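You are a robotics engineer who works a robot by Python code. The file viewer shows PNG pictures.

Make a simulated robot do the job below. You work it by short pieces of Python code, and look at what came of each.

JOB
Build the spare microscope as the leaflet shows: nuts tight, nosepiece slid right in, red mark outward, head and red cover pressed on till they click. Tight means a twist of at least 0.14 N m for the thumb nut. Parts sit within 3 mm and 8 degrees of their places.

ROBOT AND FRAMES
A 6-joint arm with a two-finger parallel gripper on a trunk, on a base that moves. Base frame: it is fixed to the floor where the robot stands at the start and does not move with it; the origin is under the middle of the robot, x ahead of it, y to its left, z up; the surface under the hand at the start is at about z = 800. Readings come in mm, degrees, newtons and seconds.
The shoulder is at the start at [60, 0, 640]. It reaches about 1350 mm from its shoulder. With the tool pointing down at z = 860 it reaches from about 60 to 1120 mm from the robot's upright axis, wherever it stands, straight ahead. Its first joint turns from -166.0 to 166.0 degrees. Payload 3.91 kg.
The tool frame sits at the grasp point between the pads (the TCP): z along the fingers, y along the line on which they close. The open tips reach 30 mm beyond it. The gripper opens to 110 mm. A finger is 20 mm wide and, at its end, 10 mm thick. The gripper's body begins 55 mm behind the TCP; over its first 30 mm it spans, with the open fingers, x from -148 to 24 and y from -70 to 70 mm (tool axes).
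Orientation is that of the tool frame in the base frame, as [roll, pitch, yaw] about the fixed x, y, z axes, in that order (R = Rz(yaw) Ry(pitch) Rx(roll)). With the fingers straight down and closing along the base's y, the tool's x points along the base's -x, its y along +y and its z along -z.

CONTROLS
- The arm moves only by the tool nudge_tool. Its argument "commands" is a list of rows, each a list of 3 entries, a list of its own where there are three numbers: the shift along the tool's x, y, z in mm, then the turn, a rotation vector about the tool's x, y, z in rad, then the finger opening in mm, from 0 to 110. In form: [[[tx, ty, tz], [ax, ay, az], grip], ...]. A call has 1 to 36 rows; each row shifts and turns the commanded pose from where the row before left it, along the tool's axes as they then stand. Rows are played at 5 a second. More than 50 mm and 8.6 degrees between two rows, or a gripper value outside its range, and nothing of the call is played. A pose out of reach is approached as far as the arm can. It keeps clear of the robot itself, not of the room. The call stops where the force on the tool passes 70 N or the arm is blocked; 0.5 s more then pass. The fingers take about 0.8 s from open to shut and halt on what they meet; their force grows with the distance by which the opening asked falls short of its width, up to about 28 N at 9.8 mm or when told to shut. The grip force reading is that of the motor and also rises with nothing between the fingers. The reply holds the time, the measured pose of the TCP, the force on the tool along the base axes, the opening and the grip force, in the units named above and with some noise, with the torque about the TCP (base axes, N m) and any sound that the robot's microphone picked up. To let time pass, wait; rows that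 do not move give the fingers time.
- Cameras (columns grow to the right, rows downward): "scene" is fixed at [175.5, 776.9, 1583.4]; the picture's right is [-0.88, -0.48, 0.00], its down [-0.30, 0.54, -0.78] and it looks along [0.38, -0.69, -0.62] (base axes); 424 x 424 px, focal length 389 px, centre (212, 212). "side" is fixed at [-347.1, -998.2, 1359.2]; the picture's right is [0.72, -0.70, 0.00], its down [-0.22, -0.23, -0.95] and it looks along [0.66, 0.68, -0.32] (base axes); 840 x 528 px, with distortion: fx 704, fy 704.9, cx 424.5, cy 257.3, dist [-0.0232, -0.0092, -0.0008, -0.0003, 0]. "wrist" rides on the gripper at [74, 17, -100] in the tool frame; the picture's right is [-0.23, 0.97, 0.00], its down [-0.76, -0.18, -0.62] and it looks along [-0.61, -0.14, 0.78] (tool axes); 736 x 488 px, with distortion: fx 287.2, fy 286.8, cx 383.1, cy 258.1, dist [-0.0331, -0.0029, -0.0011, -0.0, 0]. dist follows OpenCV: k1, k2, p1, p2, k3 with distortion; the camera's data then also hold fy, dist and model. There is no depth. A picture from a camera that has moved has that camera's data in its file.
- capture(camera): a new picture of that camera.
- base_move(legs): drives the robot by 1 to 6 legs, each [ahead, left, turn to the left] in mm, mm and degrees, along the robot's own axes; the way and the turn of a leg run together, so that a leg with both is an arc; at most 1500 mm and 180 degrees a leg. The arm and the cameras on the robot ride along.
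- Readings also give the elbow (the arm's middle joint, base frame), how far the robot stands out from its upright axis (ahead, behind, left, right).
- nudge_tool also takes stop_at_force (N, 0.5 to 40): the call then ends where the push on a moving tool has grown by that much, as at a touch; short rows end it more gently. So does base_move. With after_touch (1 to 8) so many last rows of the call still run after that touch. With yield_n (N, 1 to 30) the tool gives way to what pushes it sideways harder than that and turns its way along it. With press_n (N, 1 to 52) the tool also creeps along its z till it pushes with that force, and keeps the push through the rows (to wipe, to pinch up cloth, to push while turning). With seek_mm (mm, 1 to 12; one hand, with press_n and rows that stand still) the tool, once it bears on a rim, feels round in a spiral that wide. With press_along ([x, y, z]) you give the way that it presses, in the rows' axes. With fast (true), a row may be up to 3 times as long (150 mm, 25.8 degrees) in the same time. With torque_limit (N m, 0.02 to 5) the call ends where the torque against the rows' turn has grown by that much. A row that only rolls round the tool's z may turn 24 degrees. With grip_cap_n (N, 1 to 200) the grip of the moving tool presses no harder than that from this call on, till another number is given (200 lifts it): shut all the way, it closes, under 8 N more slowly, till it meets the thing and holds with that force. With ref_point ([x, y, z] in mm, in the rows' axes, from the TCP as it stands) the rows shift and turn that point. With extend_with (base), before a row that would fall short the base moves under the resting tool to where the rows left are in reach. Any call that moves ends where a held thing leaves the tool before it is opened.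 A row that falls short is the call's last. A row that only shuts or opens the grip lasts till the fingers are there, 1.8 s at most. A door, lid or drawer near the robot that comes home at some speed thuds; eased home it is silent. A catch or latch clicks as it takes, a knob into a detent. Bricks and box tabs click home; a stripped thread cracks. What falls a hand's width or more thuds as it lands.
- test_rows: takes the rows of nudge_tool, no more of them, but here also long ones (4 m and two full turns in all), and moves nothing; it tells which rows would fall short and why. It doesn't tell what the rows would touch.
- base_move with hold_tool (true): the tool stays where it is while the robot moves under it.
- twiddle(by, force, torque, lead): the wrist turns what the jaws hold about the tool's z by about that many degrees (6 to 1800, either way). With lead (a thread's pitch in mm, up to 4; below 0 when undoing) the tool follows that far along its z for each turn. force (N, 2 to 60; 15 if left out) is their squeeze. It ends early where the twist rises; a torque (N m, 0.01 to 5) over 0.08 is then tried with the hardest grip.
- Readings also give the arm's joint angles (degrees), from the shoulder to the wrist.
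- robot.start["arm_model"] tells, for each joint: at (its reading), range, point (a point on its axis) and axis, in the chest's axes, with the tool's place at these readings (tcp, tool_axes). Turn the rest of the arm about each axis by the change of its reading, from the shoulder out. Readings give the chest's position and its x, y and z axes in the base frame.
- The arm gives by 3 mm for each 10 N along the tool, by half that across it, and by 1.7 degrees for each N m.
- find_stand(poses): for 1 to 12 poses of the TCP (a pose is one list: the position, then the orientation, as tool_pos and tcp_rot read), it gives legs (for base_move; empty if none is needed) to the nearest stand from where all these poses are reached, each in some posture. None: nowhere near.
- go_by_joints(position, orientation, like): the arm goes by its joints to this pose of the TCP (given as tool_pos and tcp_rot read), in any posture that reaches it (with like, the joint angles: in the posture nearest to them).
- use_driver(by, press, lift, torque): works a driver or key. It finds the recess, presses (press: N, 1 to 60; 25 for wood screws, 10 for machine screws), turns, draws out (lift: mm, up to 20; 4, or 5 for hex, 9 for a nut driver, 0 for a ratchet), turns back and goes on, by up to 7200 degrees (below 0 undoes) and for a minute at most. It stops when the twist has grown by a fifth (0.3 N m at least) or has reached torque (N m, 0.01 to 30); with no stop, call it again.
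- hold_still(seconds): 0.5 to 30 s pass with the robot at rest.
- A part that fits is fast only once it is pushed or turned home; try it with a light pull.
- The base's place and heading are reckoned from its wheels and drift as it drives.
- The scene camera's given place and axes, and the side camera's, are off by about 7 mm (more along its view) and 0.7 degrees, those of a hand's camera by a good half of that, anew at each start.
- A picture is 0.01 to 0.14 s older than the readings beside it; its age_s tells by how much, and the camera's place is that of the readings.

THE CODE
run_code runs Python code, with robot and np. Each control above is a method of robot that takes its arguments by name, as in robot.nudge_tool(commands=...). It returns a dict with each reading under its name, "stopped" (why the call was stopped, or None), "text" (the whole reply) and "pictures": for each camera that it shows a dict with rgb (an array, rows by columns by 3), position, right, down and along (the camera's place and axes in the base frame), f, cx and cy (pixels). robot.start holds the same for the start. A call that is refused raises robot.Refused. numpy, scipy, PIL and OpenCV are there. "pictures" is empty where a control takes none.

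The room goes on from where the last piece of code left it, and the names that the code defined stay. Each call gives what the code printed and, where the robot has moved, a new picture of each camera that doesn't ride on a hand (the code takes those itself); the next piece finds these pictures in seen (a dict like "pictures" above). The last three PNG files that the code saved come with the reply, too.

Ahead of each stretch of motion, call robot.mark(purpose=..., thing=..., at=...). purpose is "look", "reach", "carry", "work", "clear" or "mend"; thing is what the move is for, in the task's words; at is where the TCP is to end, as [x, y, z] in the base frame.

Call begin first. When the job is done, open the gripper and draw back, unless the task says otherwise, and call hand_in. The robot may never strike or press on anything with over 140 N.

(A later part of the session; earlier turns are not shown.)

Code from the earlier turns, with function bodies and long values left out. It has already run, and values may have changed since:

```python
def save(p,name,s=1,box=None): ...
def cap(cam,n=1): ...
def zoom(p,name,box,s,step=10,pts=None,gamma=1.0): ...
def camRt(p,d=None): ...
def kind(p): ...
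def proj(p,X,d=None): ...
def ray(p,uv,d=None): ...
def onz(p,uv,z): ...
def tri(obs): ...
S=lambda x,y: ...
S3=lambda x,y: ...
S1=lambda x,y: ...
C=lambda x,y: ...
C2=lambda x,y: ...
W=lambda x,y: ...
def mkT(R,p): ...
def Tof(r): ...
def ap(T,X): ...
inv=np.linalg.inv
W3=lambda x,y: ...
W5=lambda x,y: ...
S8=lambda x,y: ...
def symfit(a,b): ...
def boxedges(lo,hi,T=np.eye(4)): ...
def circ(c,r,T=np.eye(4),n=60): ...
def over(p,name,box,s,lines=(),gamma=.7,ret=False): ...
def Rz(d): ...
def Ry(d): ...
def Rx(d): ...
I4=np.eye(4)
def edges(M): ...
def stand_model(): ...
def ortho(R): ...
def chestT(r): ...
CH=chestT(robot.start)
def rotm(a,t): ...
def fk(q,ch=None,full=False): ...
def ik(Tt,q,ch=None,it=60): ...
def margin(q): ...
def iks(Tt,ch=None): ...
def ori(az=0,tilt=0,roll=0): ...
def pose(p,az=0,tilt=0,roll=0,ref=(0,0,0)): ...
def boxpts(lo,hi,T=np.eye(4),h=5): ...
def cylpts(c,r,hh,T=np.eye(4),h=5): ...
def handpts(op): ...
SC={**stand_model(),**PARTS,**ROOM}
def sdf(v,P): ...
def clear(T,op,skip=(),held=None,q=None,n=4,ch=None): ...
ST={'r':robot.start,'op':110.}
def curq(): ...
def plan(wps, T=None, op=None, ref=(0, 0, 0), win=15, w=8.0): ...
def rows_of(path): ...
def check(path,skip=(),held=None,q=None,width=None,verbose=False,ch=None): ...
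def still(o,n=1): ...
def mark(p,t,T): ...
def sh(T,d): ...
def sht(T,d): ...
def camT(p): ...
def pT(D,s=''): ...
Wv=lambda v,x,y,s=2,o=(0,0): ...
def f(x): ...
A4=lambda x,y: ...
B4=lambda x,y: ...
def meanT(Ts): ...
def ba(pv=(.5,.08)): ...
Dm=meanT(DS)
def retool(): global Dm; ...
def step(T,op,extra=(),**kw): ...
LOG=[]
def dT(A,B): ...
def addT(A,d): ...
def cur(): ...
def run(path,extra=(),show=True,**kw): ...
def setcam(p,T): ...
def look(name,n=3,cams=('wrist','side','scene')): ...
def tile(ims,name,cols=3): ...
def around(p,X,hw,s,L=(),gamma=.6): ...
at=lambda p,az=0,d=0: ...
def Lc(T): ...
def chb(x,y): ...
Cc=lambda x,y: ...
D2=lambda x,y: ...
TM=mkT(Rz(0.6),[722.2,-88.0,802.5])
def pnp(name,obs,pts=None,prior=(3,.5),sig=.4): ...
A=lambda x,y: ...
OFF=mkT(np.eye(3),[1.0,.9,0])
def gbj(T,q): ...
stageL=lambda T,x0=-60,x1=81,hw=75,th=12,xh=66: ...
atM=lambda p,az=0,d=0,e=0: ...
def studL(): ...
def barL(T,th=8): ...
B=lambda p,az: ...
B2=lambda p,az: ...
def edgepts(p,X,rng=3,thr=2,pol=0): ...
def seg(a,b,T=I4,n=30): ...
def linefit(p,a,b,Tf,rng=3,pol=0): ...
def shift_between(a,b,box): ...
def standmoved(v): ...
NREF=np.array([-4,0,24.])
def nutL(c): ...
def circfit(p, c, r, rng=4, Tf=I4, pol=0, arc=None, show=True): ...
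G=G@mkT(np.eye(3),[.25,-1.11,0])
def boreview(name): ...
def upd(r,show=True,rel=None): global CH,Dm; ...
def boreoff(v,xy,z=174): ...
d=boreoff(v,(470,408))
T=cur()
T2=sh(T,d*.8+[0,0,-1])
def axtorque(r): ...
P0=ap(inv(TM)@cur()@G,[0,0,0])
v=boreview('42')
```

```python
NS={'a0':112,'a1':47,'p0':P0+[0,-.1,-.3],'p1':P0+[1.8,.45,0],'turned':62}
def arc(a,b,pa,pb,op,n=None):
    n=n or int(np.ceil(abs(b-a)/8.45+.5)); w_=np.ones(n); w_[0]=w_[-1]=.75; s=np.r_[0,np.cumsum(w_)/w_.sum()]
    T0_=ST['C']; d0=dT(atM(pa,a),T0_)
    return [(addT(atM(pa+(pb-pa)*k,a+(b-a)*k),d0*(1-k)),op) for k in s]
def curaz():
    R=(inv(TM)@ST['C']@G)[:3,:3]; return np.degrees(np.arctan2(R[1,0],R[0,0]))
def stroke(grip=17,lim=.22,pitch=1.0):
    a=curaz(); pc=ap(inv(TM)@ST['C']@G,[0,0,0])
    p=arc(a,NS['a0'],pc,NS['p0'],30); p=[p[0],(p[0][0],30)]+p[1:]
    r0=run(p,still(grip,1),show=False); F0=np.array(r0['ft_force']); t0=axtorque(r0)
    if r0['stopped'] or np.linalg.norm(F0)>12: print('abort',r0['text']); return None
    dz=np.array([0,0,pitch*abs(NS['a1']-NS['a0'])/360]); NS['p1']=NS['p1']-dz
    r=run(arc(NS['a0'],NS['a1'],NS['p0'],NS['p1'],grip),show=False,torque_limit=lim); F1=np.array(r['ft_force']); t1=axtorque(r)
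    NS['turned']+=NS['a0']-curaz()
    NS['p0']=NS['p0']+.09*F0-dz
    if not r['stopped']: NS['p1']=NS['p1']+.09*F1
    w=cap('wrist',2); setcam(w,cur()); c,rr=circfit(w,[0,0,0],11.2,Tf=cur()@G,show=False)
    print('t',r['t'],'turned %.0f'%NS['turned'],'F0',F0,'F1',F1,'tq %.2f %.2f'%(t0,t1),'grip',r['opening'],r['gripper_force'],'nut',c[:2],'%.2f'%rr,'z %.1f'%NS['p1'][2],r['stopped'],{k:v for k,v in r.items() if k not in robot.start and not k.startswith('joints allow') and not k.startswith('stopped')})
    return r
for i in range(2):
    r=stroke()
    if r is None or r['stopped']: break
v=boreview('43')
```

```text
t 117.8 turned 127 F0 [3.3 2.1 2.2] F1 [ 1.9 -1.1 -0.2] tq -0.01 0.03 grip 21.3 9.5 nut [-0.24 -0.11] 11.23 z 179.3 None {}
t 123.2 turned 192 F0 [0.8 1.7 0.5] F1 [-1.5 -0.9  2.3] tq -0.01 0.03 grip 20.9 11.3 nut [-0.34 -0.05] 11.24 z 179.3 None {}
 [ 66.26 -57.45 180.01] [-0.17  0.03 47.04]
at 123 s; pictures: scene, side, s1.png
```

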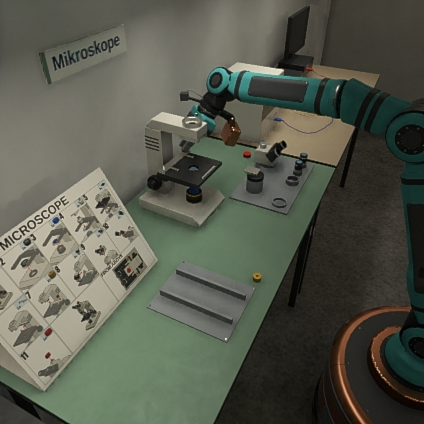

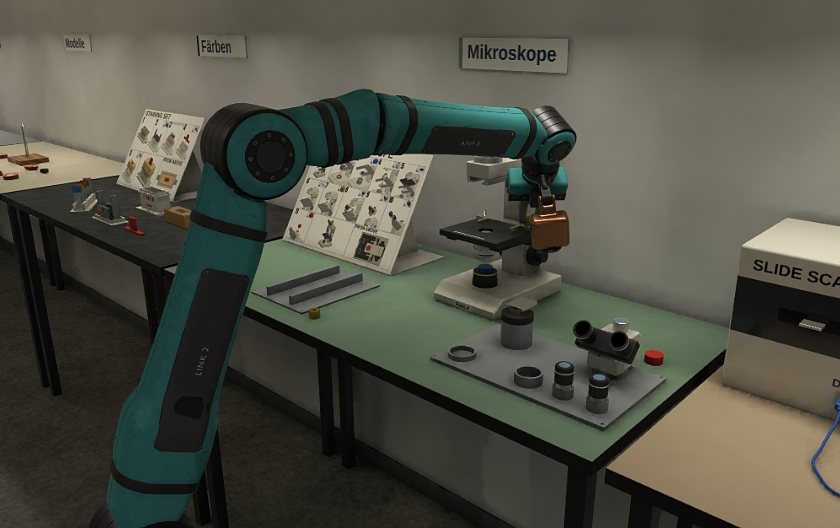

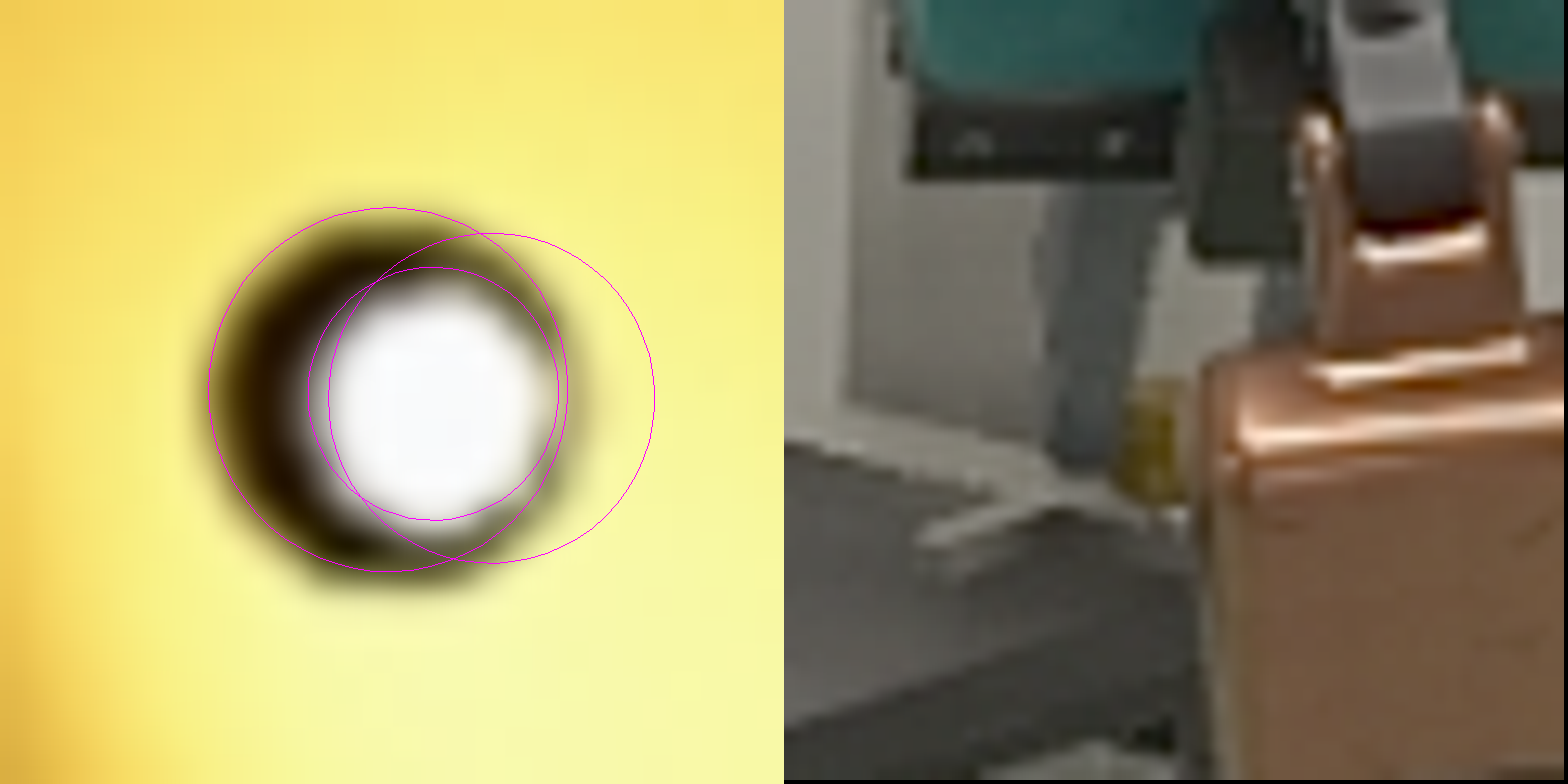

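```python
for i in range(6):
    r=stroke()
    if r is None or r['stopped'] or axtorque(r)>.1: break
v=boreview('44')
```

```text
t 128.7 turned 257 F0 [ 3.5  1.3 -0.1] F1 [ 0.7  0.1 -0.6] tq 0.03 0.01 grip 21.1 11.7 nut [-0.06  0.06] 11.25 z 179.1 None {}
t 134.2 turned 322 F0 [-1.6 -0.7  0.7] F1 [-3.   0.1 -0.7] tq 0.04 -0.01 grip 21.2 11.9 nut [0.25 0.18] 11.24 z 178.8 None {}
t 139.9 turned 387 F0 [1.1 1.7 0.9] F1 [ 0.8 -0.1 -0.2] tq -0.01 -0.00 grip 21.2 11.8 nut [-0.11 -0.03] 11.20 z 178.6 None {}
t 145.4 turned 452 F0 [-0.6  0.7  0.2] F1 [ 1.8 -0.2  0. ] tq 0.06 0.05 grip 21.4 11.0 nut [-0.56 -0.05] 11.29 z 178.5 None {}
t 150.9 turned 517 F0 [0.5 0.9 0.5] F1 [-0.3  1.4  2.7] tq 0.01 0.04 grip 21.3 10.1 nut [-0.57 -0.01] 11.29 z 178.5 None {}
t 156.6 turned 582 F0 [-0.2  0.5 -0.6] F1 [-0.5  2.1 -0.6] tq 0.05 -0.02 grip 20.9 11.0 nut [-0.25  0.01] 11.34 z 178.3 None {}
 [ 67.31 -56.91 178.99] [-0.28 -0.25 47.22]
at 157 s; pictures: scene, side, s1.png
```

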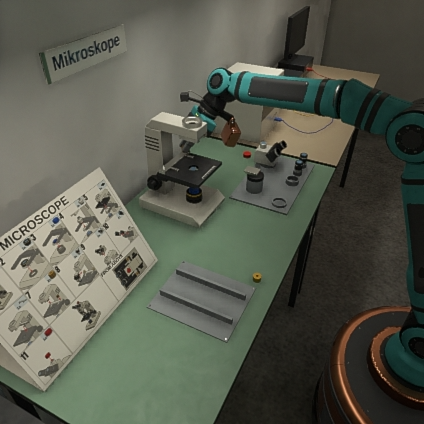

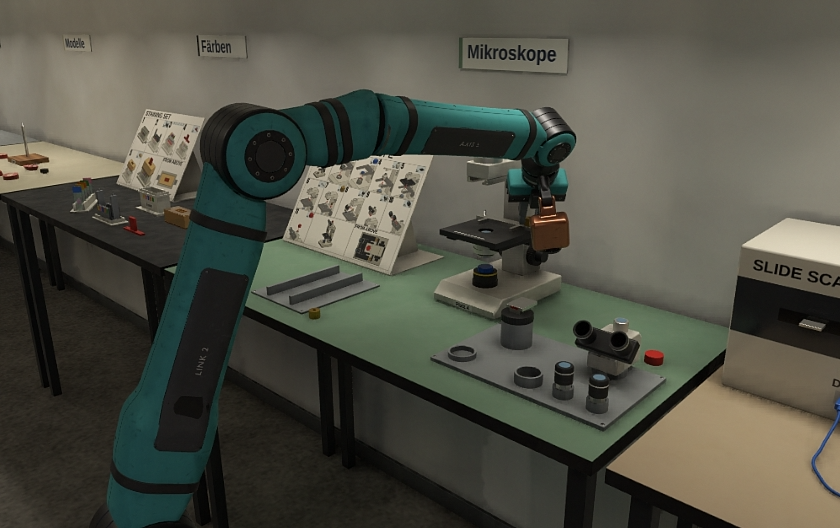

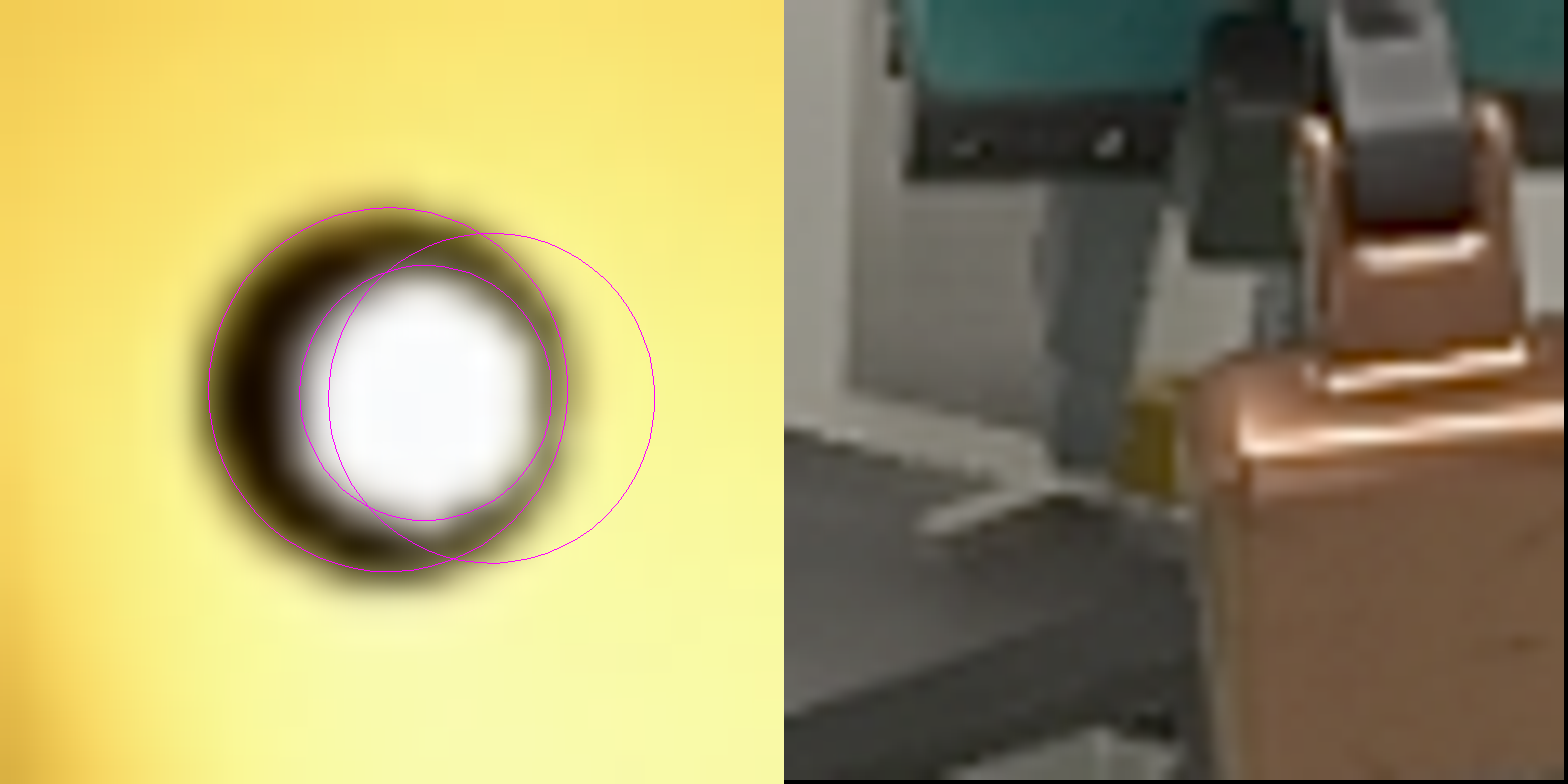

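```python
for i in range(5):
    r=stroke()
    if r is None or r['stopped'] or axtorque(r)>.09: break
v=boreview('45')
```

```text
t 162.1 turned 647 F0 [-0.8  1.1  1.5] F1 [1.1 0.4 4.1] tq 0.04 -0.00 grip 20.7 11.1 nut [-0.44 -0.04] 11.27 z 178.5 None {}
t 167.5 turned 712 F0 [-2.3  0.3  1.2] F1 [-0.7  1.2  0.3] tq -0.02 -0.00 grip 20.9 11.0 nut [-0.74 -0.02] 11.25 z 178.3 None {}
t 173.2 turned 777 F0 [ 1.4 -0.1  0.7] F1 [4.3 2.  0.2] tq 0.00 0.04 grip 21.1 11.1 nut [-0.81 -0.06] 11.25 z 178.2 None {}
t 179.1 turned 842 F0 [-0.6  1.  -0.2] F1 [-1.7 -1.4  2. ] tq 0.05 0.03 grip 21.4 11.8 nut [-0.88 -0.05] 11.18 z 178.2 None {}
t 184.6 turned 907 F0 [ 0.4  0.4 -0.2] F1 [-1.4  1.2  0.2] tq 0.01 0.04 grip 21.3 12.0 nut [-0.77  0.06] 11.22 z 178.0 None {}
 [ 66.46 -57.   176.91] [-0.08  0.02 47.21]
at 185 s; pictures: scene, side, s1.png
```

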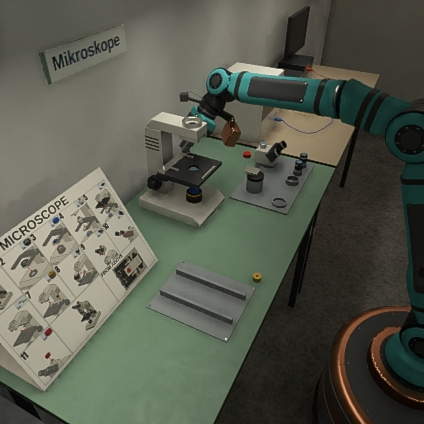

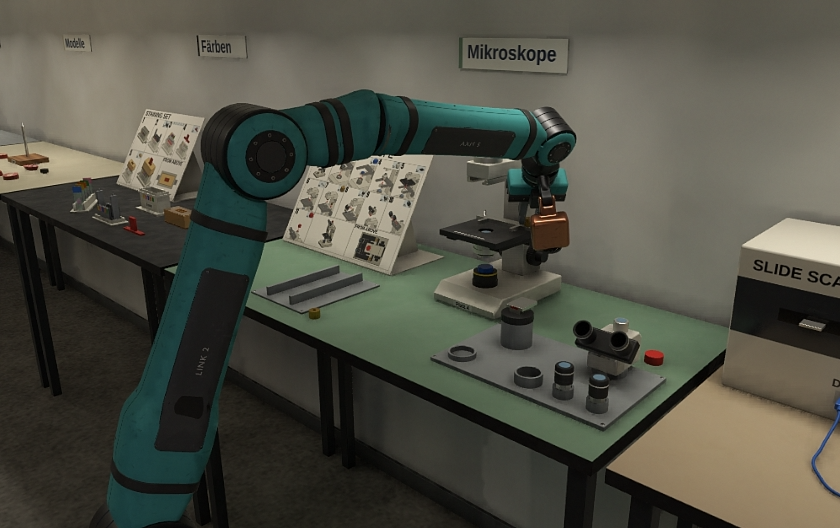

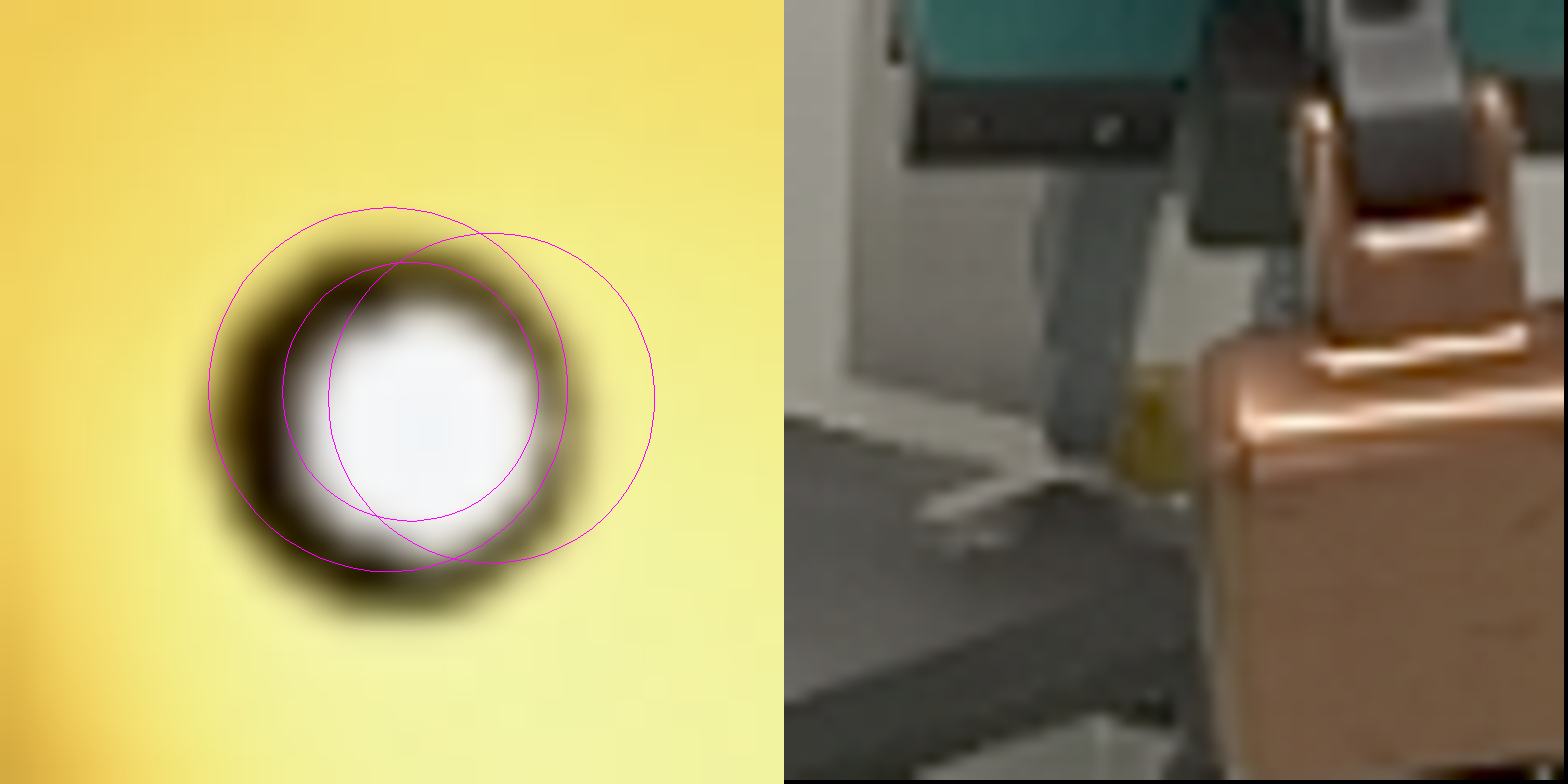

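```python
NS['p0']=NS['p0']+Rz(112)@[-.7,0,-.4]; NS['p1']=NS['p1']+Rz(47)@[-.7,0,-.4]
for i in range(5):
    r=stroke()
    if r is None or r['stopped'] or axtorque(r)>.09: break
v=boreview('46')
```

```text
t 190.5 turned 972 F0 [-1.8  0.1  1.8] F1 [ 1.8 -0.1  0.4] tq 0.06 0.03 grip 21.1 10.8 nut [-0.46 -0.05] 11.23 z 177.5 None {}
t 195.9 turned 1037 F0 [-0.1  0.9  1. ] F1 [ 2.2  0.6 -0.7] tq 0.06 0.03 grip 20.9 10.6 nut [-0.24 -0.17] 11.26 z 177.2 None {}
t 201.6 turned 1102 F0 [0.  0.8 1.9] F1 [-1.4 -0.7  0. ] tq 0.03 0.09 grip 20.9 11.3 nut [-0.56 -0.19] 11.26 z 177.0 None {}
 [ 66.14 -56.44 176.98] [ 0.13  0.05 47.36]
at 202 s; pictures: scene, side, s1.png
```

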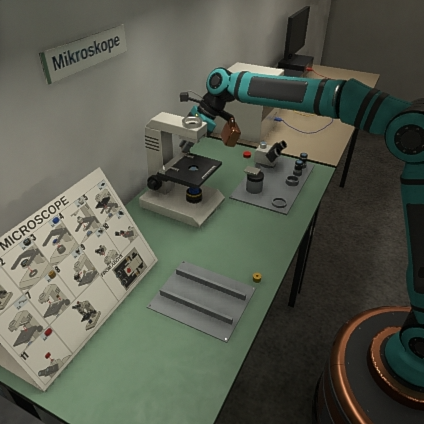

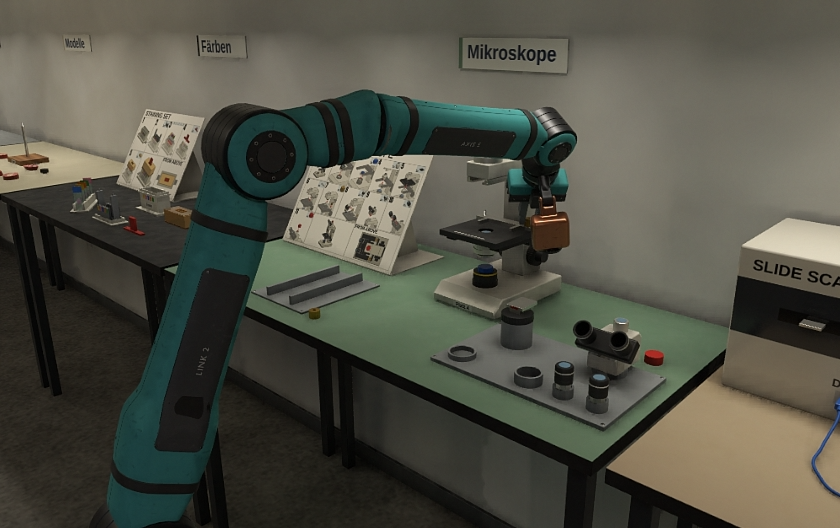

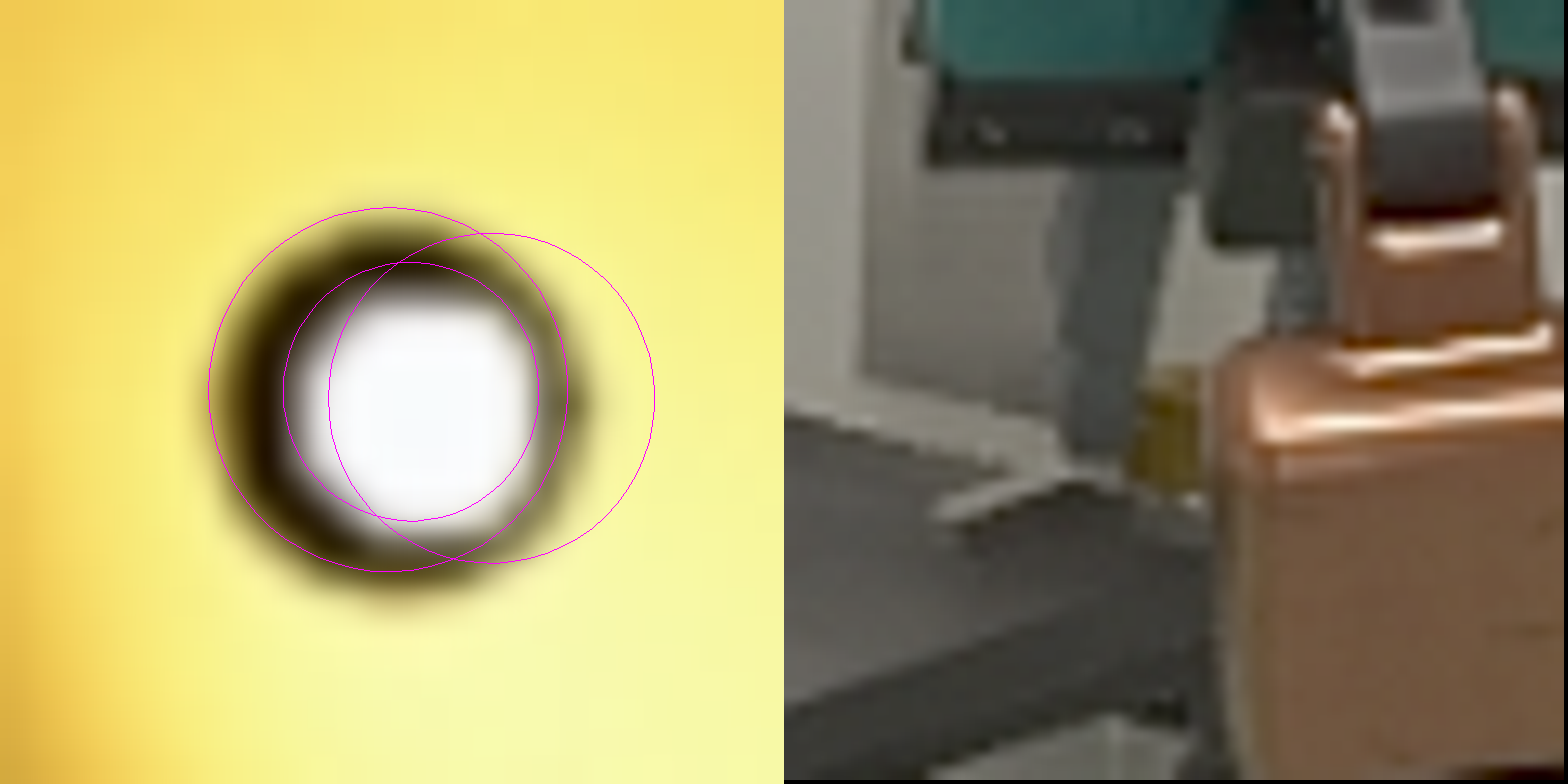

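```python
def regrip(grip):
    a=curaz(); pc=ap(inv(TM)@ST['C']@G,[0,0,0])
    p=arc(a,NS['a0'],pc,NS['p0'],30); p=[p[0],(p[0][0],30)]+p[1:]
    r0=run(p,still(grip,2)); print('tq',axtorque(r0)); return r0
def turn(deg,grip,n=5,lim=None):
    a=curaz(); b=max(a-deg,NS['a1']); f=lambda z:NS['p0']+(NS['p1']-NS['p0'])*(z-NS['a0'])/(NS['a1']-NS['a0'])
    r=run(arc(a,b,f(a),f(b),grip,n),**({'torque_limit':lim} if lim else {})); NS['turned']+=a-curaz(); print('az %.1f turned %.0f axis torque %.3f'%(curaz(),NS['turned'],axtorque(r))); return r
regrip(13)
for i in range(3):
    r=turn(15,13,lim=.25)
    if r['stopped'] or axtorque(r)>.2: break
```

```text
t 205.0 pos [ 792.  -154.7  998.4] meas-cmd [-0.82  0.45  0.53 -0.02  0.14  0.26] F [-2.4, -2.2, 0.0] M [-0.04, -0.03, -0.02] op 21.0 21.8 stop: None {'mean force': [-2.06, -1.52, 0.05]}
tq -0.05561841575848221
t 206.4 pos [ 789.4 -156.   999.1] meas-cmd [-0.7   0.04  1.27  0.    0.15  0.82] F [-0.3, -0.9, 0.1] M [-0.01, -0.04, 0.22] op 20.9 22.3 stop: None {}
az 97.0 turned 1117 axis torque 0.215
at 206 s; pictures: scene, side
```

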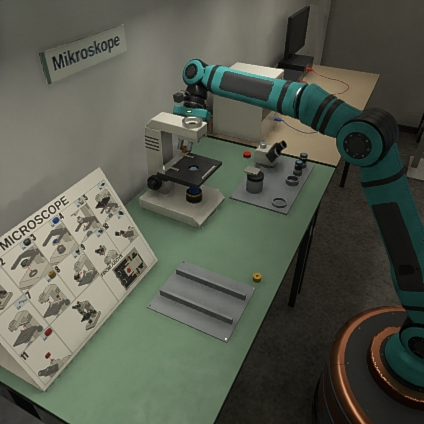

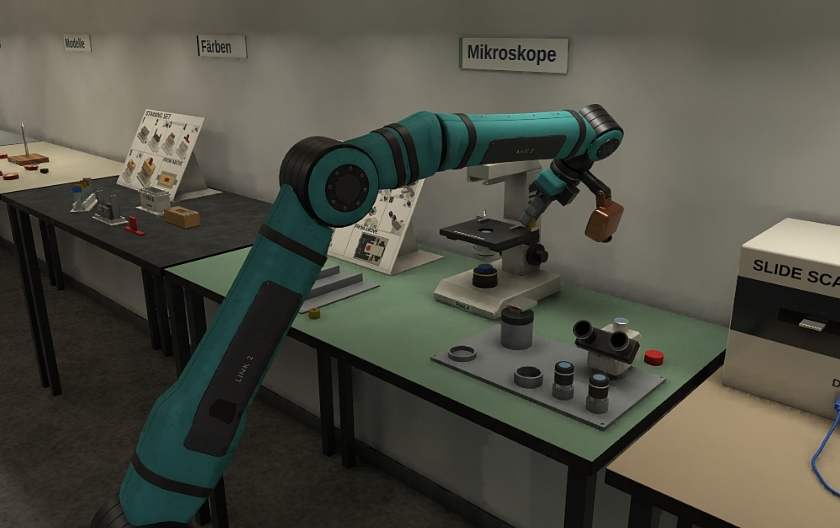

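```python
r=robot.hold_still(seconds=0.5); print(r['ft_force'],r['moment'],axtorque(r))
N2=np.array([416.8,96.8,812.])
for az in (0,-15,-30,-45,-60):
    T=pose(N2,az,35,180,NREF); qs=iks(T); print(az,[q.round(0) for q in qs[:1]],clear(T,40,('nut2',),None,qs[0],5))
for az in (-30,-40,-47,-60,-80,-100,-108,-112,-118):
    T=atM([66,60,177],az); qs=iks(T); print(az,[q.round(0) for q in qs[:1]],clear(T,30,('studL',),None,qs[0],6))
```

```text
[-1.5, -0.4, 0.0] [0.04, -0.02, 0.16] 0.14227152986473368
0 [array([ -32.,  -15.,    0.,  133.,  -32.,   35., -126.])] [(1.2, 'fR', 'rack'), (1.6, 'fL', 'table'), (1.6, 'fR', 'table'), (46.4, 'fR', 'rail1'), (51.1, 'fL', 'rack')]
-15 [array([ -35.,  -12.,    0.,  132.,  -40.,   44., -105.])] [(1.6, 'fL', 'table'), (1.6, 'fR', 'table'), (2.2, 'fR', 'rack'), (42.0, 'fR', 'rail1'), (48.9, 'fL', 'rack')]
-30 [array([-37.,  -9.,   0., 129., -41.,  53., -89.])] [(1.6, 'fL', 'table'), (1.6, 'fR', 'table'), (5.0, 'fR', 'rack'), (35.5, 'box', 'table'), (38.6, 'fR', 'rail1')]
-45 [array([-38.,  -6.,   0., 126., -40.,  62., -77.])] [(1.6, 'fL', 'table'), (1.6, 'fR', 'table'), (9.0, 'fR', 'rack'), (15.5, 'box', 'table'), (37.9, 'fR', 'rail1')]
-60 [array([-38.,  -3.,   0., 123., -37.,  70., -65.])] [(-2.2, 'box', 'table'), (1.6, 'fL', 'table'), (1.6, 'fR', 'table'), (13.8, 'fR', 'rack'), (29.0, 'box', 'rack')]
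-30 [array([ -11.,   14.,    0.,   84.,  -27.,   57., -129.])] [(-5.7, 'body', 'railL'), (-2.1, 'body', 'arm'), (3.1, 'fR', 'bar'), (3.2, 'fL', 'bar'), (4.2, 'fL', 'clipL'), (8.4, 'body', 'hring')]
-40 [array([ -13.,   16.,    0.,   82.,  -31.,   62., -118.])] [(1.6, 'body', 'railL'), (3.1, 'fR', 'bar'), (3.3, 'fL', 'bar'), (4.2, 'fL', 'clipL'), (6.0, 'body', 'arm'), (12.1, 'fR', 'stage')]
-47 [array([ -13.,   17.,    0.,   80.,  -33.,   67., -111.])] [(3.1, 'fR', 'bar'), (3.8, 'fL', 'bar'), (4.2, 'fL', 'clipL'), (7.5, 'body', 'railL'), (12.1, 'fR', 'stage'), (12.2, 'fL', 'stage')]
-60 [array([ -14.,   20.,    0.,   76.,  -35.,   75., -100.])] [(3.1, 'fR', 'bar'), (4.8, 'fL', 'bar'), (6.1, 'fL', 'clipL'), (12.1, 'fR', 'stage'), (12.2, 'fL', 'stage'), (21.1, 'body', 'railL')]
-80 [array([-14.,  25.,   0.,  69., -35.,  89., -84.])] [(4.2, 'fR', 'bar'), (5.7, 'fL', 'bar'), (11.0, 'fL', 'clipL'), (12.1, 'fR', 'stage'), (12.2, 'fL', 'stage'), (20.6, 'fR', 'col')]
-100 [array([-14.,  30.,   0.,  61., -33., 102., -70.])] [(4.8, 'fR', 'bar'), (5.0, 'fL', 'bar'), (12.1, 'fR', 'stage'), (12.2, 'fL', 'stage'), (13.0, 'fR', 'col'), (14.6, 'box', 'leaf')]
-108 [array([-13.,  32.,   0.,  58., -31., 107., -64.])] [(4.4, 'fL', 'bar'), (4.7, 'fR', 'bar'), (10.3, 'box', 'leaf'), (10.9, 'fR', 'col'), (12.1, 'fR', 'stage'), (12.2, 'fL', 'stage')]
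-112 [array([-13.,  33.,   0.,  56., -30., 110., -61.])] [(4.0, 'fL', 'bar'), (4.6, 'fR', 'bar'), (10.4, 'fR', 'col'), (11.3, 'box', 'leaf'), (12.1, 'fR', 'stage'), (12.2, 'fL', 'stage')]
-118 [array([-12.,  34.,   0.,  54., -29., 113., -56.])] [(3.5, 'fL', 'bar'), (4.3, 'fR', 'bar'), (10.7, 'fR', 'col'), (12.1, 'fR', 'stage'), (12.2, 'fL', 'stage'), (18.5, 'fL', 'clipL')]
at 207 s; pictures: scene, side
```

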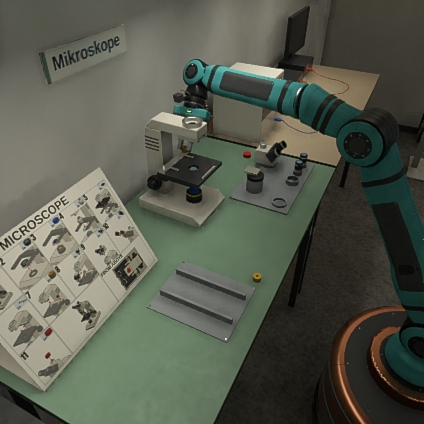

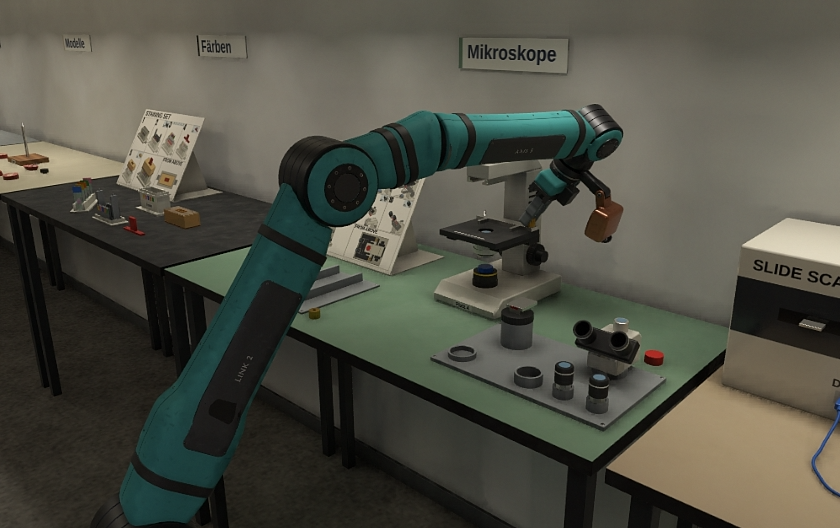

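```python
mark('work','right thumb nut',atM(NS['p0'],curaz()-8))
r=turn(8,13,n=3,lim=.15)
print({k:v for k,v in robot.capture(camera='wrist').items() if k not in('pictures','text')})
```

```text
t 207.8 pos [ 787.5 -155.6  998.7] meas-cmd [-1.32  0.78  0.67 -0.01  0.12  0.65] F [-0.7, 0.4, -0.3] M [-0.06, 0.01, 0.26] op 21.0 21.4 stop: None {}
az 89.0 turned 1125 axis torque 0.252
{'stopped': None, 'taken': ''}
at 208 s; pictures: scene, side
```

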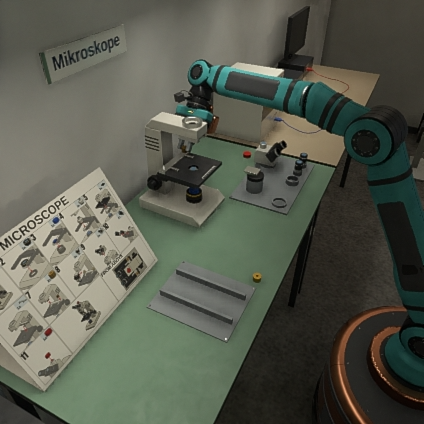

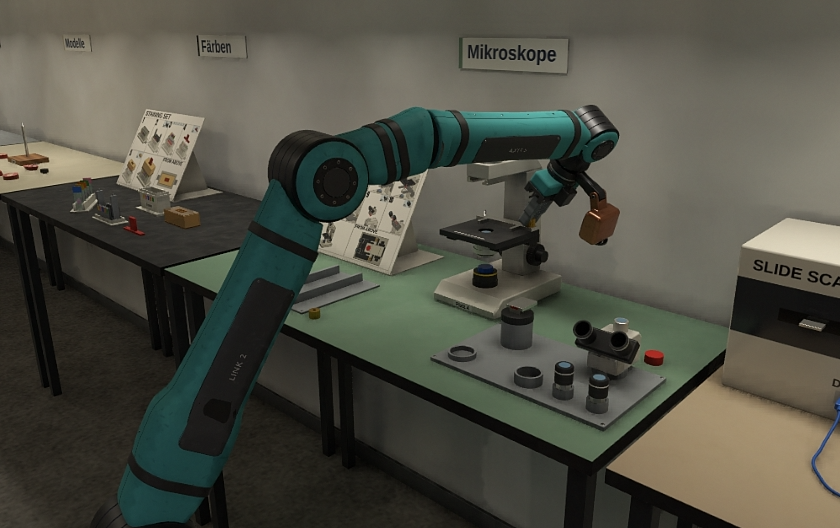

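```python
SC['nutR']=('c',np.array([66,-60,162.]),11.2,15,TM)
T0=ST['C'].copy()
Tn=pose(N2,-28,35,180,NREF)
A=sh(sht(T0,[0,0,-30]),[0,-25,0])
B=pose([640,-215,1045],55,35,180,NREF)
C=pose([490,-50,990],10,35,180,NREF)
pA=plan([(A,34,22),(B,36,45),(C,38,45),(sh(Tn,[0,0,70]),38,45),(sh(Tn,[0,0,28]),38,22)],T=T0,op=32,ref=NREF)
pA=[pA[0],(pA[0][0],32)]+pA[1:]
check(pA[1:],skip=('nutR',),verbose=True)
```

```text
0 [ 789. -156.  998.] [11. 26.  0. 67. 34. 93. 79.] [(5.9, 'fL', 'bar'), (5.9, 'fR', 'bar')]
1 [ 789. -163. 1002.] [12. 26.  0. 66. 34. 94. 79.] [(8.6, 'fL', 'bar'), (8.7, 'fR', 'bar')]
2 [ 789. -179. 1011.] [13. 27.  0. 65. 34. 95. 79.] [(19.7, 'fR', 'bar'), (19.8, 'fL', 'bar')]
3 [ 783. -195. 1022.] [14. 26.  0. 64. 34. 96. 80.] [(34.8, 'fL', 'studR'), (37.0, 'fL', 'bar')]
4 [ 756. -204. 1032.] [15. 22.  0. 69. 35. 93. 83.] [(48.4, 'fL', 'studR'), (51.2, 'fL', 'bar')]
5 [ 721. -210. 1042.] [16. 17.  0. 76. 35. 88. 88.] [(69.6, 'fR', 'railR'), (76.2, 'fR', 'arm')]
6 [ 687. -215. 1052.] [17. 12.  0. 81. 35. 83. 93.] [(70.7, 'fR', 'railR')]
7 [ 653. -220. 1061.] [18.  8.  0. 86. 35. 79. 98.] []
8 [ 622. -209. 1062.] [ 18.   3.   0.  92.  34.  74. 105.] []
9 [ 595. -181. 1053.] [ 15.  -2.   0.  98.  32.  67. 113.] []
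10 [ 568. -151. 1044.] [ 12.  -6.   0. 103.  29.  61. 123.] []
11 [ 542. -122. 1034.] [  8. -10.   0. 108.  24.  55. 135.] []
12 [ 515.  -92. 1025.] [  3. -14.   0. 112.  17.  50. 149.] []
13 [ 490.  -62. 1015.] [ -3. -17.   0. 115.   8.  47. 167.] []
14 [470. -32. 998.] [-10. -18.   0. 118.  -4.  45. 187.] []
15 [455.  -0. 976.] [-17. -18.   0. 121. -16.  45. 208.] []
16 [440.  31. 954.] [-24. -17.   0. 122. -26.  48. 227.] []
17 [426.  63. 931.] [-30. -16.   0. 124. -33.  52. 245.] []
18 [412.  91. 910.] [-35. -13.   0. 124. -37.  57. 258.] []
19 [408. 102. 888.] [-37. -12.   0. 125. -38.  57. 264.] [(43.4, 'fL', 'nut2'), (43.4, 'fR', 'nut2')]
20 [408. 102. 869.] [-37. -11.   0. 127. -39.  55. 266.] [(24.9, 'fR', 'nut2'), (25.0, 'fL', 'nut2')]
21 [408. 102. 862.] [-37. -11.   0. 127. -40.  55. 266.] [(18.0, 'fR', 'nut2'), (18.1, 'fL', 'nut2')]
rows 21 ikerr 0.0001 jointmargin -94 maxdq 21 qend [-37. -11.   0. 127. -40.  55. 266.] [(5.9, 0, 'fL', 'bar'), (5.9, 0, 'fR', 'bar'), (11.7, 0, 'fR', 'clipR'), (12.1, 0, 'fR', 'stage'), (12.2, 0, 'fL', 'stage'), (13.0, 0, 'fL', 'studR')]
at 208 s; pictures: none, as the robot has not moved
```

```python
def jwps(Ta,qa,Tb,qb,opa,opb,n=12,v=45,w=8.3):
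    out=[]; Ea=dT(fk(qa),Ta); Eb=dT(fk(qb),Tb)
    for s in np.arange(1,n+1)/n:
        out.append((addT(fk(qa+(qb-qa)*s),Ea*(1-s)+Eb*s),opa+(opb-opa)*s,v,w))
    return out
qa=ik(A,curq())[0]; Hn=sh(Tn,[0,0,80]); qb=iks(Hn)[0]; print(qa,qb)
pA=plan([(A,34,22)]+jwps(A,qa,Hn,qb,34,38)+[(sh(Tn,[0,0,28]),38,25)],T=T0,op=32,ref=NREF)
pA=[pA[0],(pA[0][0],32)]+pA[1:]
check(pA[1:],skip=('nutR',),verbose=True)
```

```text
[13.85 27.28  0.   62.68 34.27 97.42 78.91] [-37.23 -12.88   0.   123.1  -37.37  59.4  -98.11]
0 [ 789. -156.  998.] [11. 26.  0. 67. 34. 93. 79.] [(5.9, 'fL', 'bar'), (5.9, 'fR', 'bar')]
1 [ 789. -163. 1002.] [12. 26.  0. 66. 34. 94. 79.] [(8.6, 'fL', 'bar'), (8.7, 'fR', 'bar')]
2 [ 789. -180. 1012.] [13. 27.  0. 65. 34. 96. 79.] [(19.9, 'fR', 'bar'), (20.0, 'fL', 'bar')]
3 [ 787. -191. 1020.] [13. 27.  0. 63. 34. 97. 78.] [(31.4, 'fL', 'studR'), (32.5, 'fL', 'bar')]
4 [ 779. -177. 1018.] [12. 26.  0. 65. 32. 96. 72.] [(20.3, 'fL', 'studR'), (24.9, 'fL', 'bar')]
5 [ 770. -156. 1014.] [10. 24.  0. 67. 29. 95. 66.] [(7.6, 'fL', 'studR'), (20.1, 'fL', 'bar')]
6 [ 759. -136. 1009.] [ 8. 23.  0. 69. 26. 93. 59.] [(3.7, 'body', 'arm'), (7.8, 'body', 'col')]
7 [ 748. -117. 1005.] [ 6. 21.  0. 71. 24. 92. 53.] [(-13.9, 'body', 'arm'), (-1.8, 'body', 'railR')]
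8 [ 736.  -99. 1001.] [ 5. 20.  0. 74. 21. 91. 47.] [(-14.2, 'body', 'arm'), (-5.0, 'fL', 'arm')]
9 [724. -83. 997.] [ 3. 19.  0. 76. 19. 89. 41.] [(-14.5, 'body', 'arm'), (-5.4, 'body', 'hring')]
10 [712. -68. 993.] [ 1. 17.  0. 78. 16. 88. 35.] [(-14.4, 'body', 'arm'), (-14.0, 'motor', 'arm')]
11 [699. -53. 989.] [-1. 16.  0. 80. 14. 87. 29.] [(-21.4, 'box', 'col'), (-14.5, 'box', 'arm')]
12 [686. -39. 985.] [-2. 15.  0. 82. 12. 85. 23.] [(-20.4, 'box', 'col'), (-14.5, 'box', 'arm')]
13 [672. -27. 981.] [-4. 13.  0. 84.  9. 84. 17.] [(-14.4, 'box', 'arm'), (-11.5, 'brk', 'arm')]
14 [659. -15. 978.] [-6. 12.  0. 86.  7. 83. 11.] [(-10.2, 'box', 'arm'), (-4.8, 'fR', 'stage')]
15 [646.  -4. 974.] [-7. 11.  0. 88.  4. 82.  5.] [(5.4, 'fR', 'stage'), (19.3, 'body', 'arm')]
16 [632.   5. 971.] [-9.  9.  0. 90.  2. 81. -1.] [(14.7, 'fR', 'stage'), (27.1, 'body', 'arm')]
17 [619.  15. 968.] [-11.   8.   0.  92.  -0.  79.  -6.] [(24.6, 'fR', 'stage'), (41.2, 'fR', 'forkL')]
18 [606.  23. 965.] [-12.   7.   0.  94.  -2.  78. -12.] [(37.1, 'fR', 'stage'), (53.5, 'fR', 'forkL')]
19 [593.  31. 962.] [-14.   6.   0.  95.  -5.  77. -17.] [(50.7, 'fR', 'stage'), (66.6, 'fR', 'forkL')]
20 [579.  39. 958.] [-15.   4.   0.  97.  -7.  76. -23.] [(65.1, 'fR', 'stage'), (80.6, 'fR', 'forkL')]
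21 [566.  46. 955.] [-17.   3.   0.  99.  -9.  74. -28.] [(79.3, 'fR', 'stage')]
22 [554.  52. 953.] [-19.   2.   0. 101. -11.  73. -34.] []
23 [541.  58. 950.] [-20.   1.   0. 103. -13.  72. -39.] []
24 [528.  63. 947.] [-22.  -1.   0. 105. -16.  71. -44.] []
25 [516.  68. 944.] [-23.  -2.   0. 107. -18.  70. -50.] []
26 [503.  73. 941.] [-25.  -3.   0. 108. -20.  69. -55.] []
27 [491.  78. 938.] [-26.  -4.   0. 110. -22.  68. -61.] []
28 [479.  82. 935.] [-28.  -6.   0. 112. -24.  66. -66.] []
29 [467.  86. 931.] [-29.  -7.   0. 114. -27.  65. -71.] []
30 [455.  89. 928.] [-31.  -8.   0. 116. -29.  64. -76.] []
31 [444.  92. 925.] [-32.  -9.   0. 117. -31.  63. -82.] []
32 [432.  96. 922.] [-34. -10.   0. 119. -33.  62. -87.] []
33 [421.  98. 918.] [-36. -11.   0. 121. -35.  61. -92.] []
34 [411. 101. 912.] [-37. -12.   0. 123. -37.  59. -96.] []
35 [408. 102. 893.] [-37. -12.   0. 125. -38.  58. -96.] [(48.3, 'fR', 'nut2'), (48.4, 'fL', 'nut2')]
36 [408. 102. 871.] [-37. -11.   0. 127. -39.  56. -94.] [(26.2, 'fR', 'nut2'), (26.3, 'fL', 'nut2')]
37 [408. 102. 862.] [-37. -11.   0. 127. -40.  55. -94.] [(18.0, 'fR', 'nut2'), (18.1, 'fL', 'nut2')]
rows 37 ikerr 0.0000 jointmargin 18 maxdq 7 qend [-37. -11.   0. 127. -40.  55. -94.] [(-21.4, 11, 'box', 'col'), (-14.5, 9, 'body', 'arm'), (-14.5, 11, 'box', 'arm'), (-14.5, 11, 'motor', 'arm'), (-14.2, 12, 'flange', 'arm'), (-11.5, 13, 'brk', 'arm')]
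at 208 s; pictures: none, as the robot has not moved
```

```python
from scipy.interpolate import CubicSpline
def jvia(Ta,qa,Tb,qb,opa,opb,vias,n=16,v=45,w=8.3):
    # orientation from joint interpolation, position by a spline through vias [(s,pos)]
    W=jwps(Ta,qa,Tb,qb,opa,opb,n,v,w)
    cs=CubicSpline([0]+[s for s,_ in vias]+[1],[Ta[:3,3]]+[np.array(p,float) for _,p in vias]+[Tb[:3,3]],bc_type='natural')
    return [(mkT(T[:3,:3],cs((i+1)/n)),o,v,w) for i,(T,o,v,w) in enumerate(W)]
pA=plan([(A,34,22)]+jvia(A,qa,Hn,qb,34,38,[(.25,[660,-235,1045]),(.6,[500,-100,1010])])+[(sh(Tn,[0,0,28]),38,25)],T=T0,op=32,ref=NREF)
pA=[pA[0],(pA[0][0],32)]+pA[1:]
check(pA[1:],skip=('nutR',),verbose=True)
print(max(np.degrees(np.linalg.norm(r_[1])) for r_ in rows_of(pA)))
```

```text
0 [ 789. -156.  998.] [11. 26.  0. 67. 34. 93. 79.] [(5.9, 'fL', 'bar'), (5.9, 'fR', 'bar')]
1 [ 789. -163. 1002.] [12. 26.  0. 66. 34. 94. 79.] [(8.7, 'fL', 'bar'), (8.7, 'fR', 'bar')]
2 [ 789. -180. 1012.] [13. 27.  0. 65. 34. 96. 79.] [(20.1, 'fR', 'bar'), (20.2, 'fL', 'bar')]
3 [ 785. -196. 1021.] [14. 27.  0. 63. 34. 97. 78.] [(35.0, 'fL', 'studR'), (36.8, 'fL', 'bar')]
4 [ 770. -207. 1027.] [14. 26.  0. 64. 32. 98. 71.] [(43.6, 'fL', 'studR'), (47.3, 'fL', 'bar')]
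5 [ 751. -216. 1031.] [14. 24.  0. 66. 29. 98. 63.] [(153.5, 'fore', 'arm'), (155.9, 'fore', 'hring')]
6 [ 733. -224. 1035.] [15. 22.  0. 68. 26. 98. 55.] [(160.5, 'fore', 'arm'), (162.6, 'fore', 'hring')]
7 [ 715. -230. 1039.] [15. 20.  0. 70. 23. 98. 47.] [(165.9, 'fore', 'arm'), (167.6, 'fore', 'hring')]
8 [ 697. -234. 1041.] [15. 18.  0. 72. 21. 98. 39.] [(169.6, 'fore', 'arm'), (170.9, 'fore', 'hring')]
9 [ 679. -235. 1043.] [15. 17.  0. 74. 18. 97. 31.] [(170.8, 'fore', 'arm'), (171.6, 'fore', 'hring')]
10 [ 661. -234. 1045.] [14. 15.  0. 76. 16. 96. 24.] [(169.6, 'fore', 'arm')]
11 [ 644. -230. 1045.] [14. 12.  0. 79. 13. 95. 16.] []
12 [ 627. -223. 1044.] [13. 10.  0. 81. 11. 93.  9.] []
13 [ 610. -214. 1043.] [12.  8.  0. 84.  9. 92.  3.] []
14 [ 594. -204. 1041.] [10.  6.  0. 87.  6. 90. -4.] []
15 [ 578. -191. 1038.] [  9.   4.   0.  89.   4.  88. -10.] [(34.3, 'box', 'arm'), (37.5, 'box', 'hring')]
16 [ 563. -177. 1034.] [  7.   2.   0.  92.   2.  86. -16.] [(0.1, 'box', 'arm'), (9.4, 'box', 'hring')]
17 [ 549. -162. 1030.] [  5.   0.   0.  94.   0.  84. -22.] [(3.3, 'box', 'arm'), (16.5, 'box', 'hring')]
18 [ 535. -146. 1025.] [  3.  -2.   0.  97.  -2.  83. -27.] [(17.9, 'box', 'arm'), (26.5, 'box', 'hring')]
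19 [ 522. -130. 1020.] [  1.  -3.   0.  99.  -4.  81. -32.] [(37.3, 'box', 'arm'), (40.1, 'box', 'railL')]
20 [ 510. -114. 1015.] [ -2.  -5.   0. 101.  -6.  79. -37.] []
21 [ 499.  -98. 1009.] [ -4.  -6.   0. 104.  -8.  78. -42.] []
22 [ 489.  -82. 1003.] [ -7.  -8.   0. 106. -10.  76. -46.] []
23 [479. -66. 996.] [ -9.  -9.   0. 107. -12.  75. -51.] []
24 [470. -50. 990.] [-12. -10.   0. 109. -14.  73. -55.] []
25 [462. -34. 983.] [-15. -11.   0. 111. -16.  71. -60.] []
26 [454. -18. 976.] [-17. -11.   0. 113. -19.  70. -64.] []
27 [448.  -4. 968.] [-20. -12.   0. 114. -21.  69. -68.] []
28 [441.  11. 961.] [-22. -12.   0. 115. -23.  67. -73.] []
29 [435.  26. 954.] [-25. -13.   0. 117. -25.  66. -77.] []
30 [429.  41. 946.] [-27. -13.   0. 118. -28.  65. -81.] []
31 [424.  55. 939.] [-30. -13.   0. 119. -30.  63. -85.] []
32 [419.  70. 931.] [-32. -13.   0. 121. -32.  62. -89.] []
33 [414.  85. 923.] [-35. -13.   0. 122. -35.  61. -93.] []
34 [409.  98. 913.] [-37. -13.   0. 123. -37.  60. -97.] []
35 [408. 102. 894.] [-37. -12.   0. 125. -38.  58. -96.] [(48.6, 'fL', 'nut2'), (48.6, 'fR', 'nut2')]
36 [408. 102. 871.] [-37. -11.   0. 127. -39.  56. -94.] [(26.3, 'fR', 'nut2'), (26.4, 'fL', 'nut2')]
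37 [408. 102. 862.] [-37. -11.   0. 127. -40.  55. -94.] [(18.0, 'fR', 'nut2'), (18.1, 'fL', 'nut2')]
rows 37 ikerr 0.0000 jointmargin 17 maxdq 8 qend [-37. -11.   0. 127. -40.  55. -94.] [(0.1, 16, 'box', 'arm'), (5.9, 0, 'fL', 'bar'), (5.9, 0, 'fR', 'bar'), (9.4, 16, 'box', 'hring'), (11.7, 0, 'fR', 'clipR'), (12.1, 0, 'fR', 'stage')]
8.211311573292194
at 208 s; pictures: none, as the robot has not moved
```

```python
def minclear(path,skip=(),held=None,q=None,width=None,start=0):
    q=curq() if q is None else q; m=(999,)
    for i,(T,o) in enumerate(path):
        q,e=ik(T,q)
        if i<start: continue
        c=clear(T,max(o,width or 0),skip,held,q,n=1)
        if c and c[0][0]<m[0]: m=c[0]+(i,)
    return m
pA=plan([(A,34,24)]+jvia(A,qa,Hn,qb,34,38,[(.25,[630,-245,1040]),(.55,[475,-125,1005])],w=8.45)+[(sh(Tn,[0,0,28]),38,28)],T=T0,op=32,ref=NREF)
pA=[pA[0],(pA[0][0],32)]+pA[1:]
check(pA[1:],skip=('nutR',)); m=minclear(pA[:-4],('nutR',),start=5); print(m)
print(len(pA)-1,max(np.degrees(np.linalg.norm(r_[1])) for r_ in rows_of(pA)))
if m[0]>30:
    mark('clear','right thumb nut',pA[4][0]); r=run(pA[:2]); print('tq',axtorque(r))
    mark('reach','second thumb nut',Tn); r=run(pA[1:])
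    v=look('47'); c,rr=circfit(v['wrist'],[416.8,96.8,815.4],11.5)
    tile([around(v['wrist'],c,50,8,[circ(c,rr)]),around(v['side'],ap(TM,[66,-60,170]),30,13)],'s1.png',2)
```

```text
rows 36 ikerr 0.0000 jointmargin 17 maxdq 9 qend [-37. -11.   0. 127. -40.  55. -94.] [(5.9, 0, 'fL', 'bar'), (5.9, 0, 'fR', 'bar'), (11.7, 0, 'fR', 'clipR'), (12.1, 0, 'fR', 'stage'), (12.2, 0, 'fL', 'stage'), (13.0, 0, 'fL', 'studR')]
(30.4, 'box', 'arm', 16)
37 8.357405076445223
t 208.4 pos [ 787.6 -156.2  998.9] meas-cmd [-1.05 -0.37  1.08  0.04  0.2   0.06] F [-0.4, -0.2, -0.4] M [-0.01, 0.03, -0.01] op 31.7 0.1 stop: None {'mean force': [-0.39, 0.16, -0.77]}
tq -0.014669059527232093
t 216.8 pos [407.8 101.2 862.4] meas-cmd [ 0.77 -0.27  0.12 -0.    0.16 -0.  ] F [-0.4, -0.6, -0.3] M [-0.01, -0.02, -0.01] op 37.7 0.0 stop: None {}
circle [416.24  96.17 815.4 ] r 11.13 n 90 med 0.06
at 217 s; pictures: scene, side, s1.png
```

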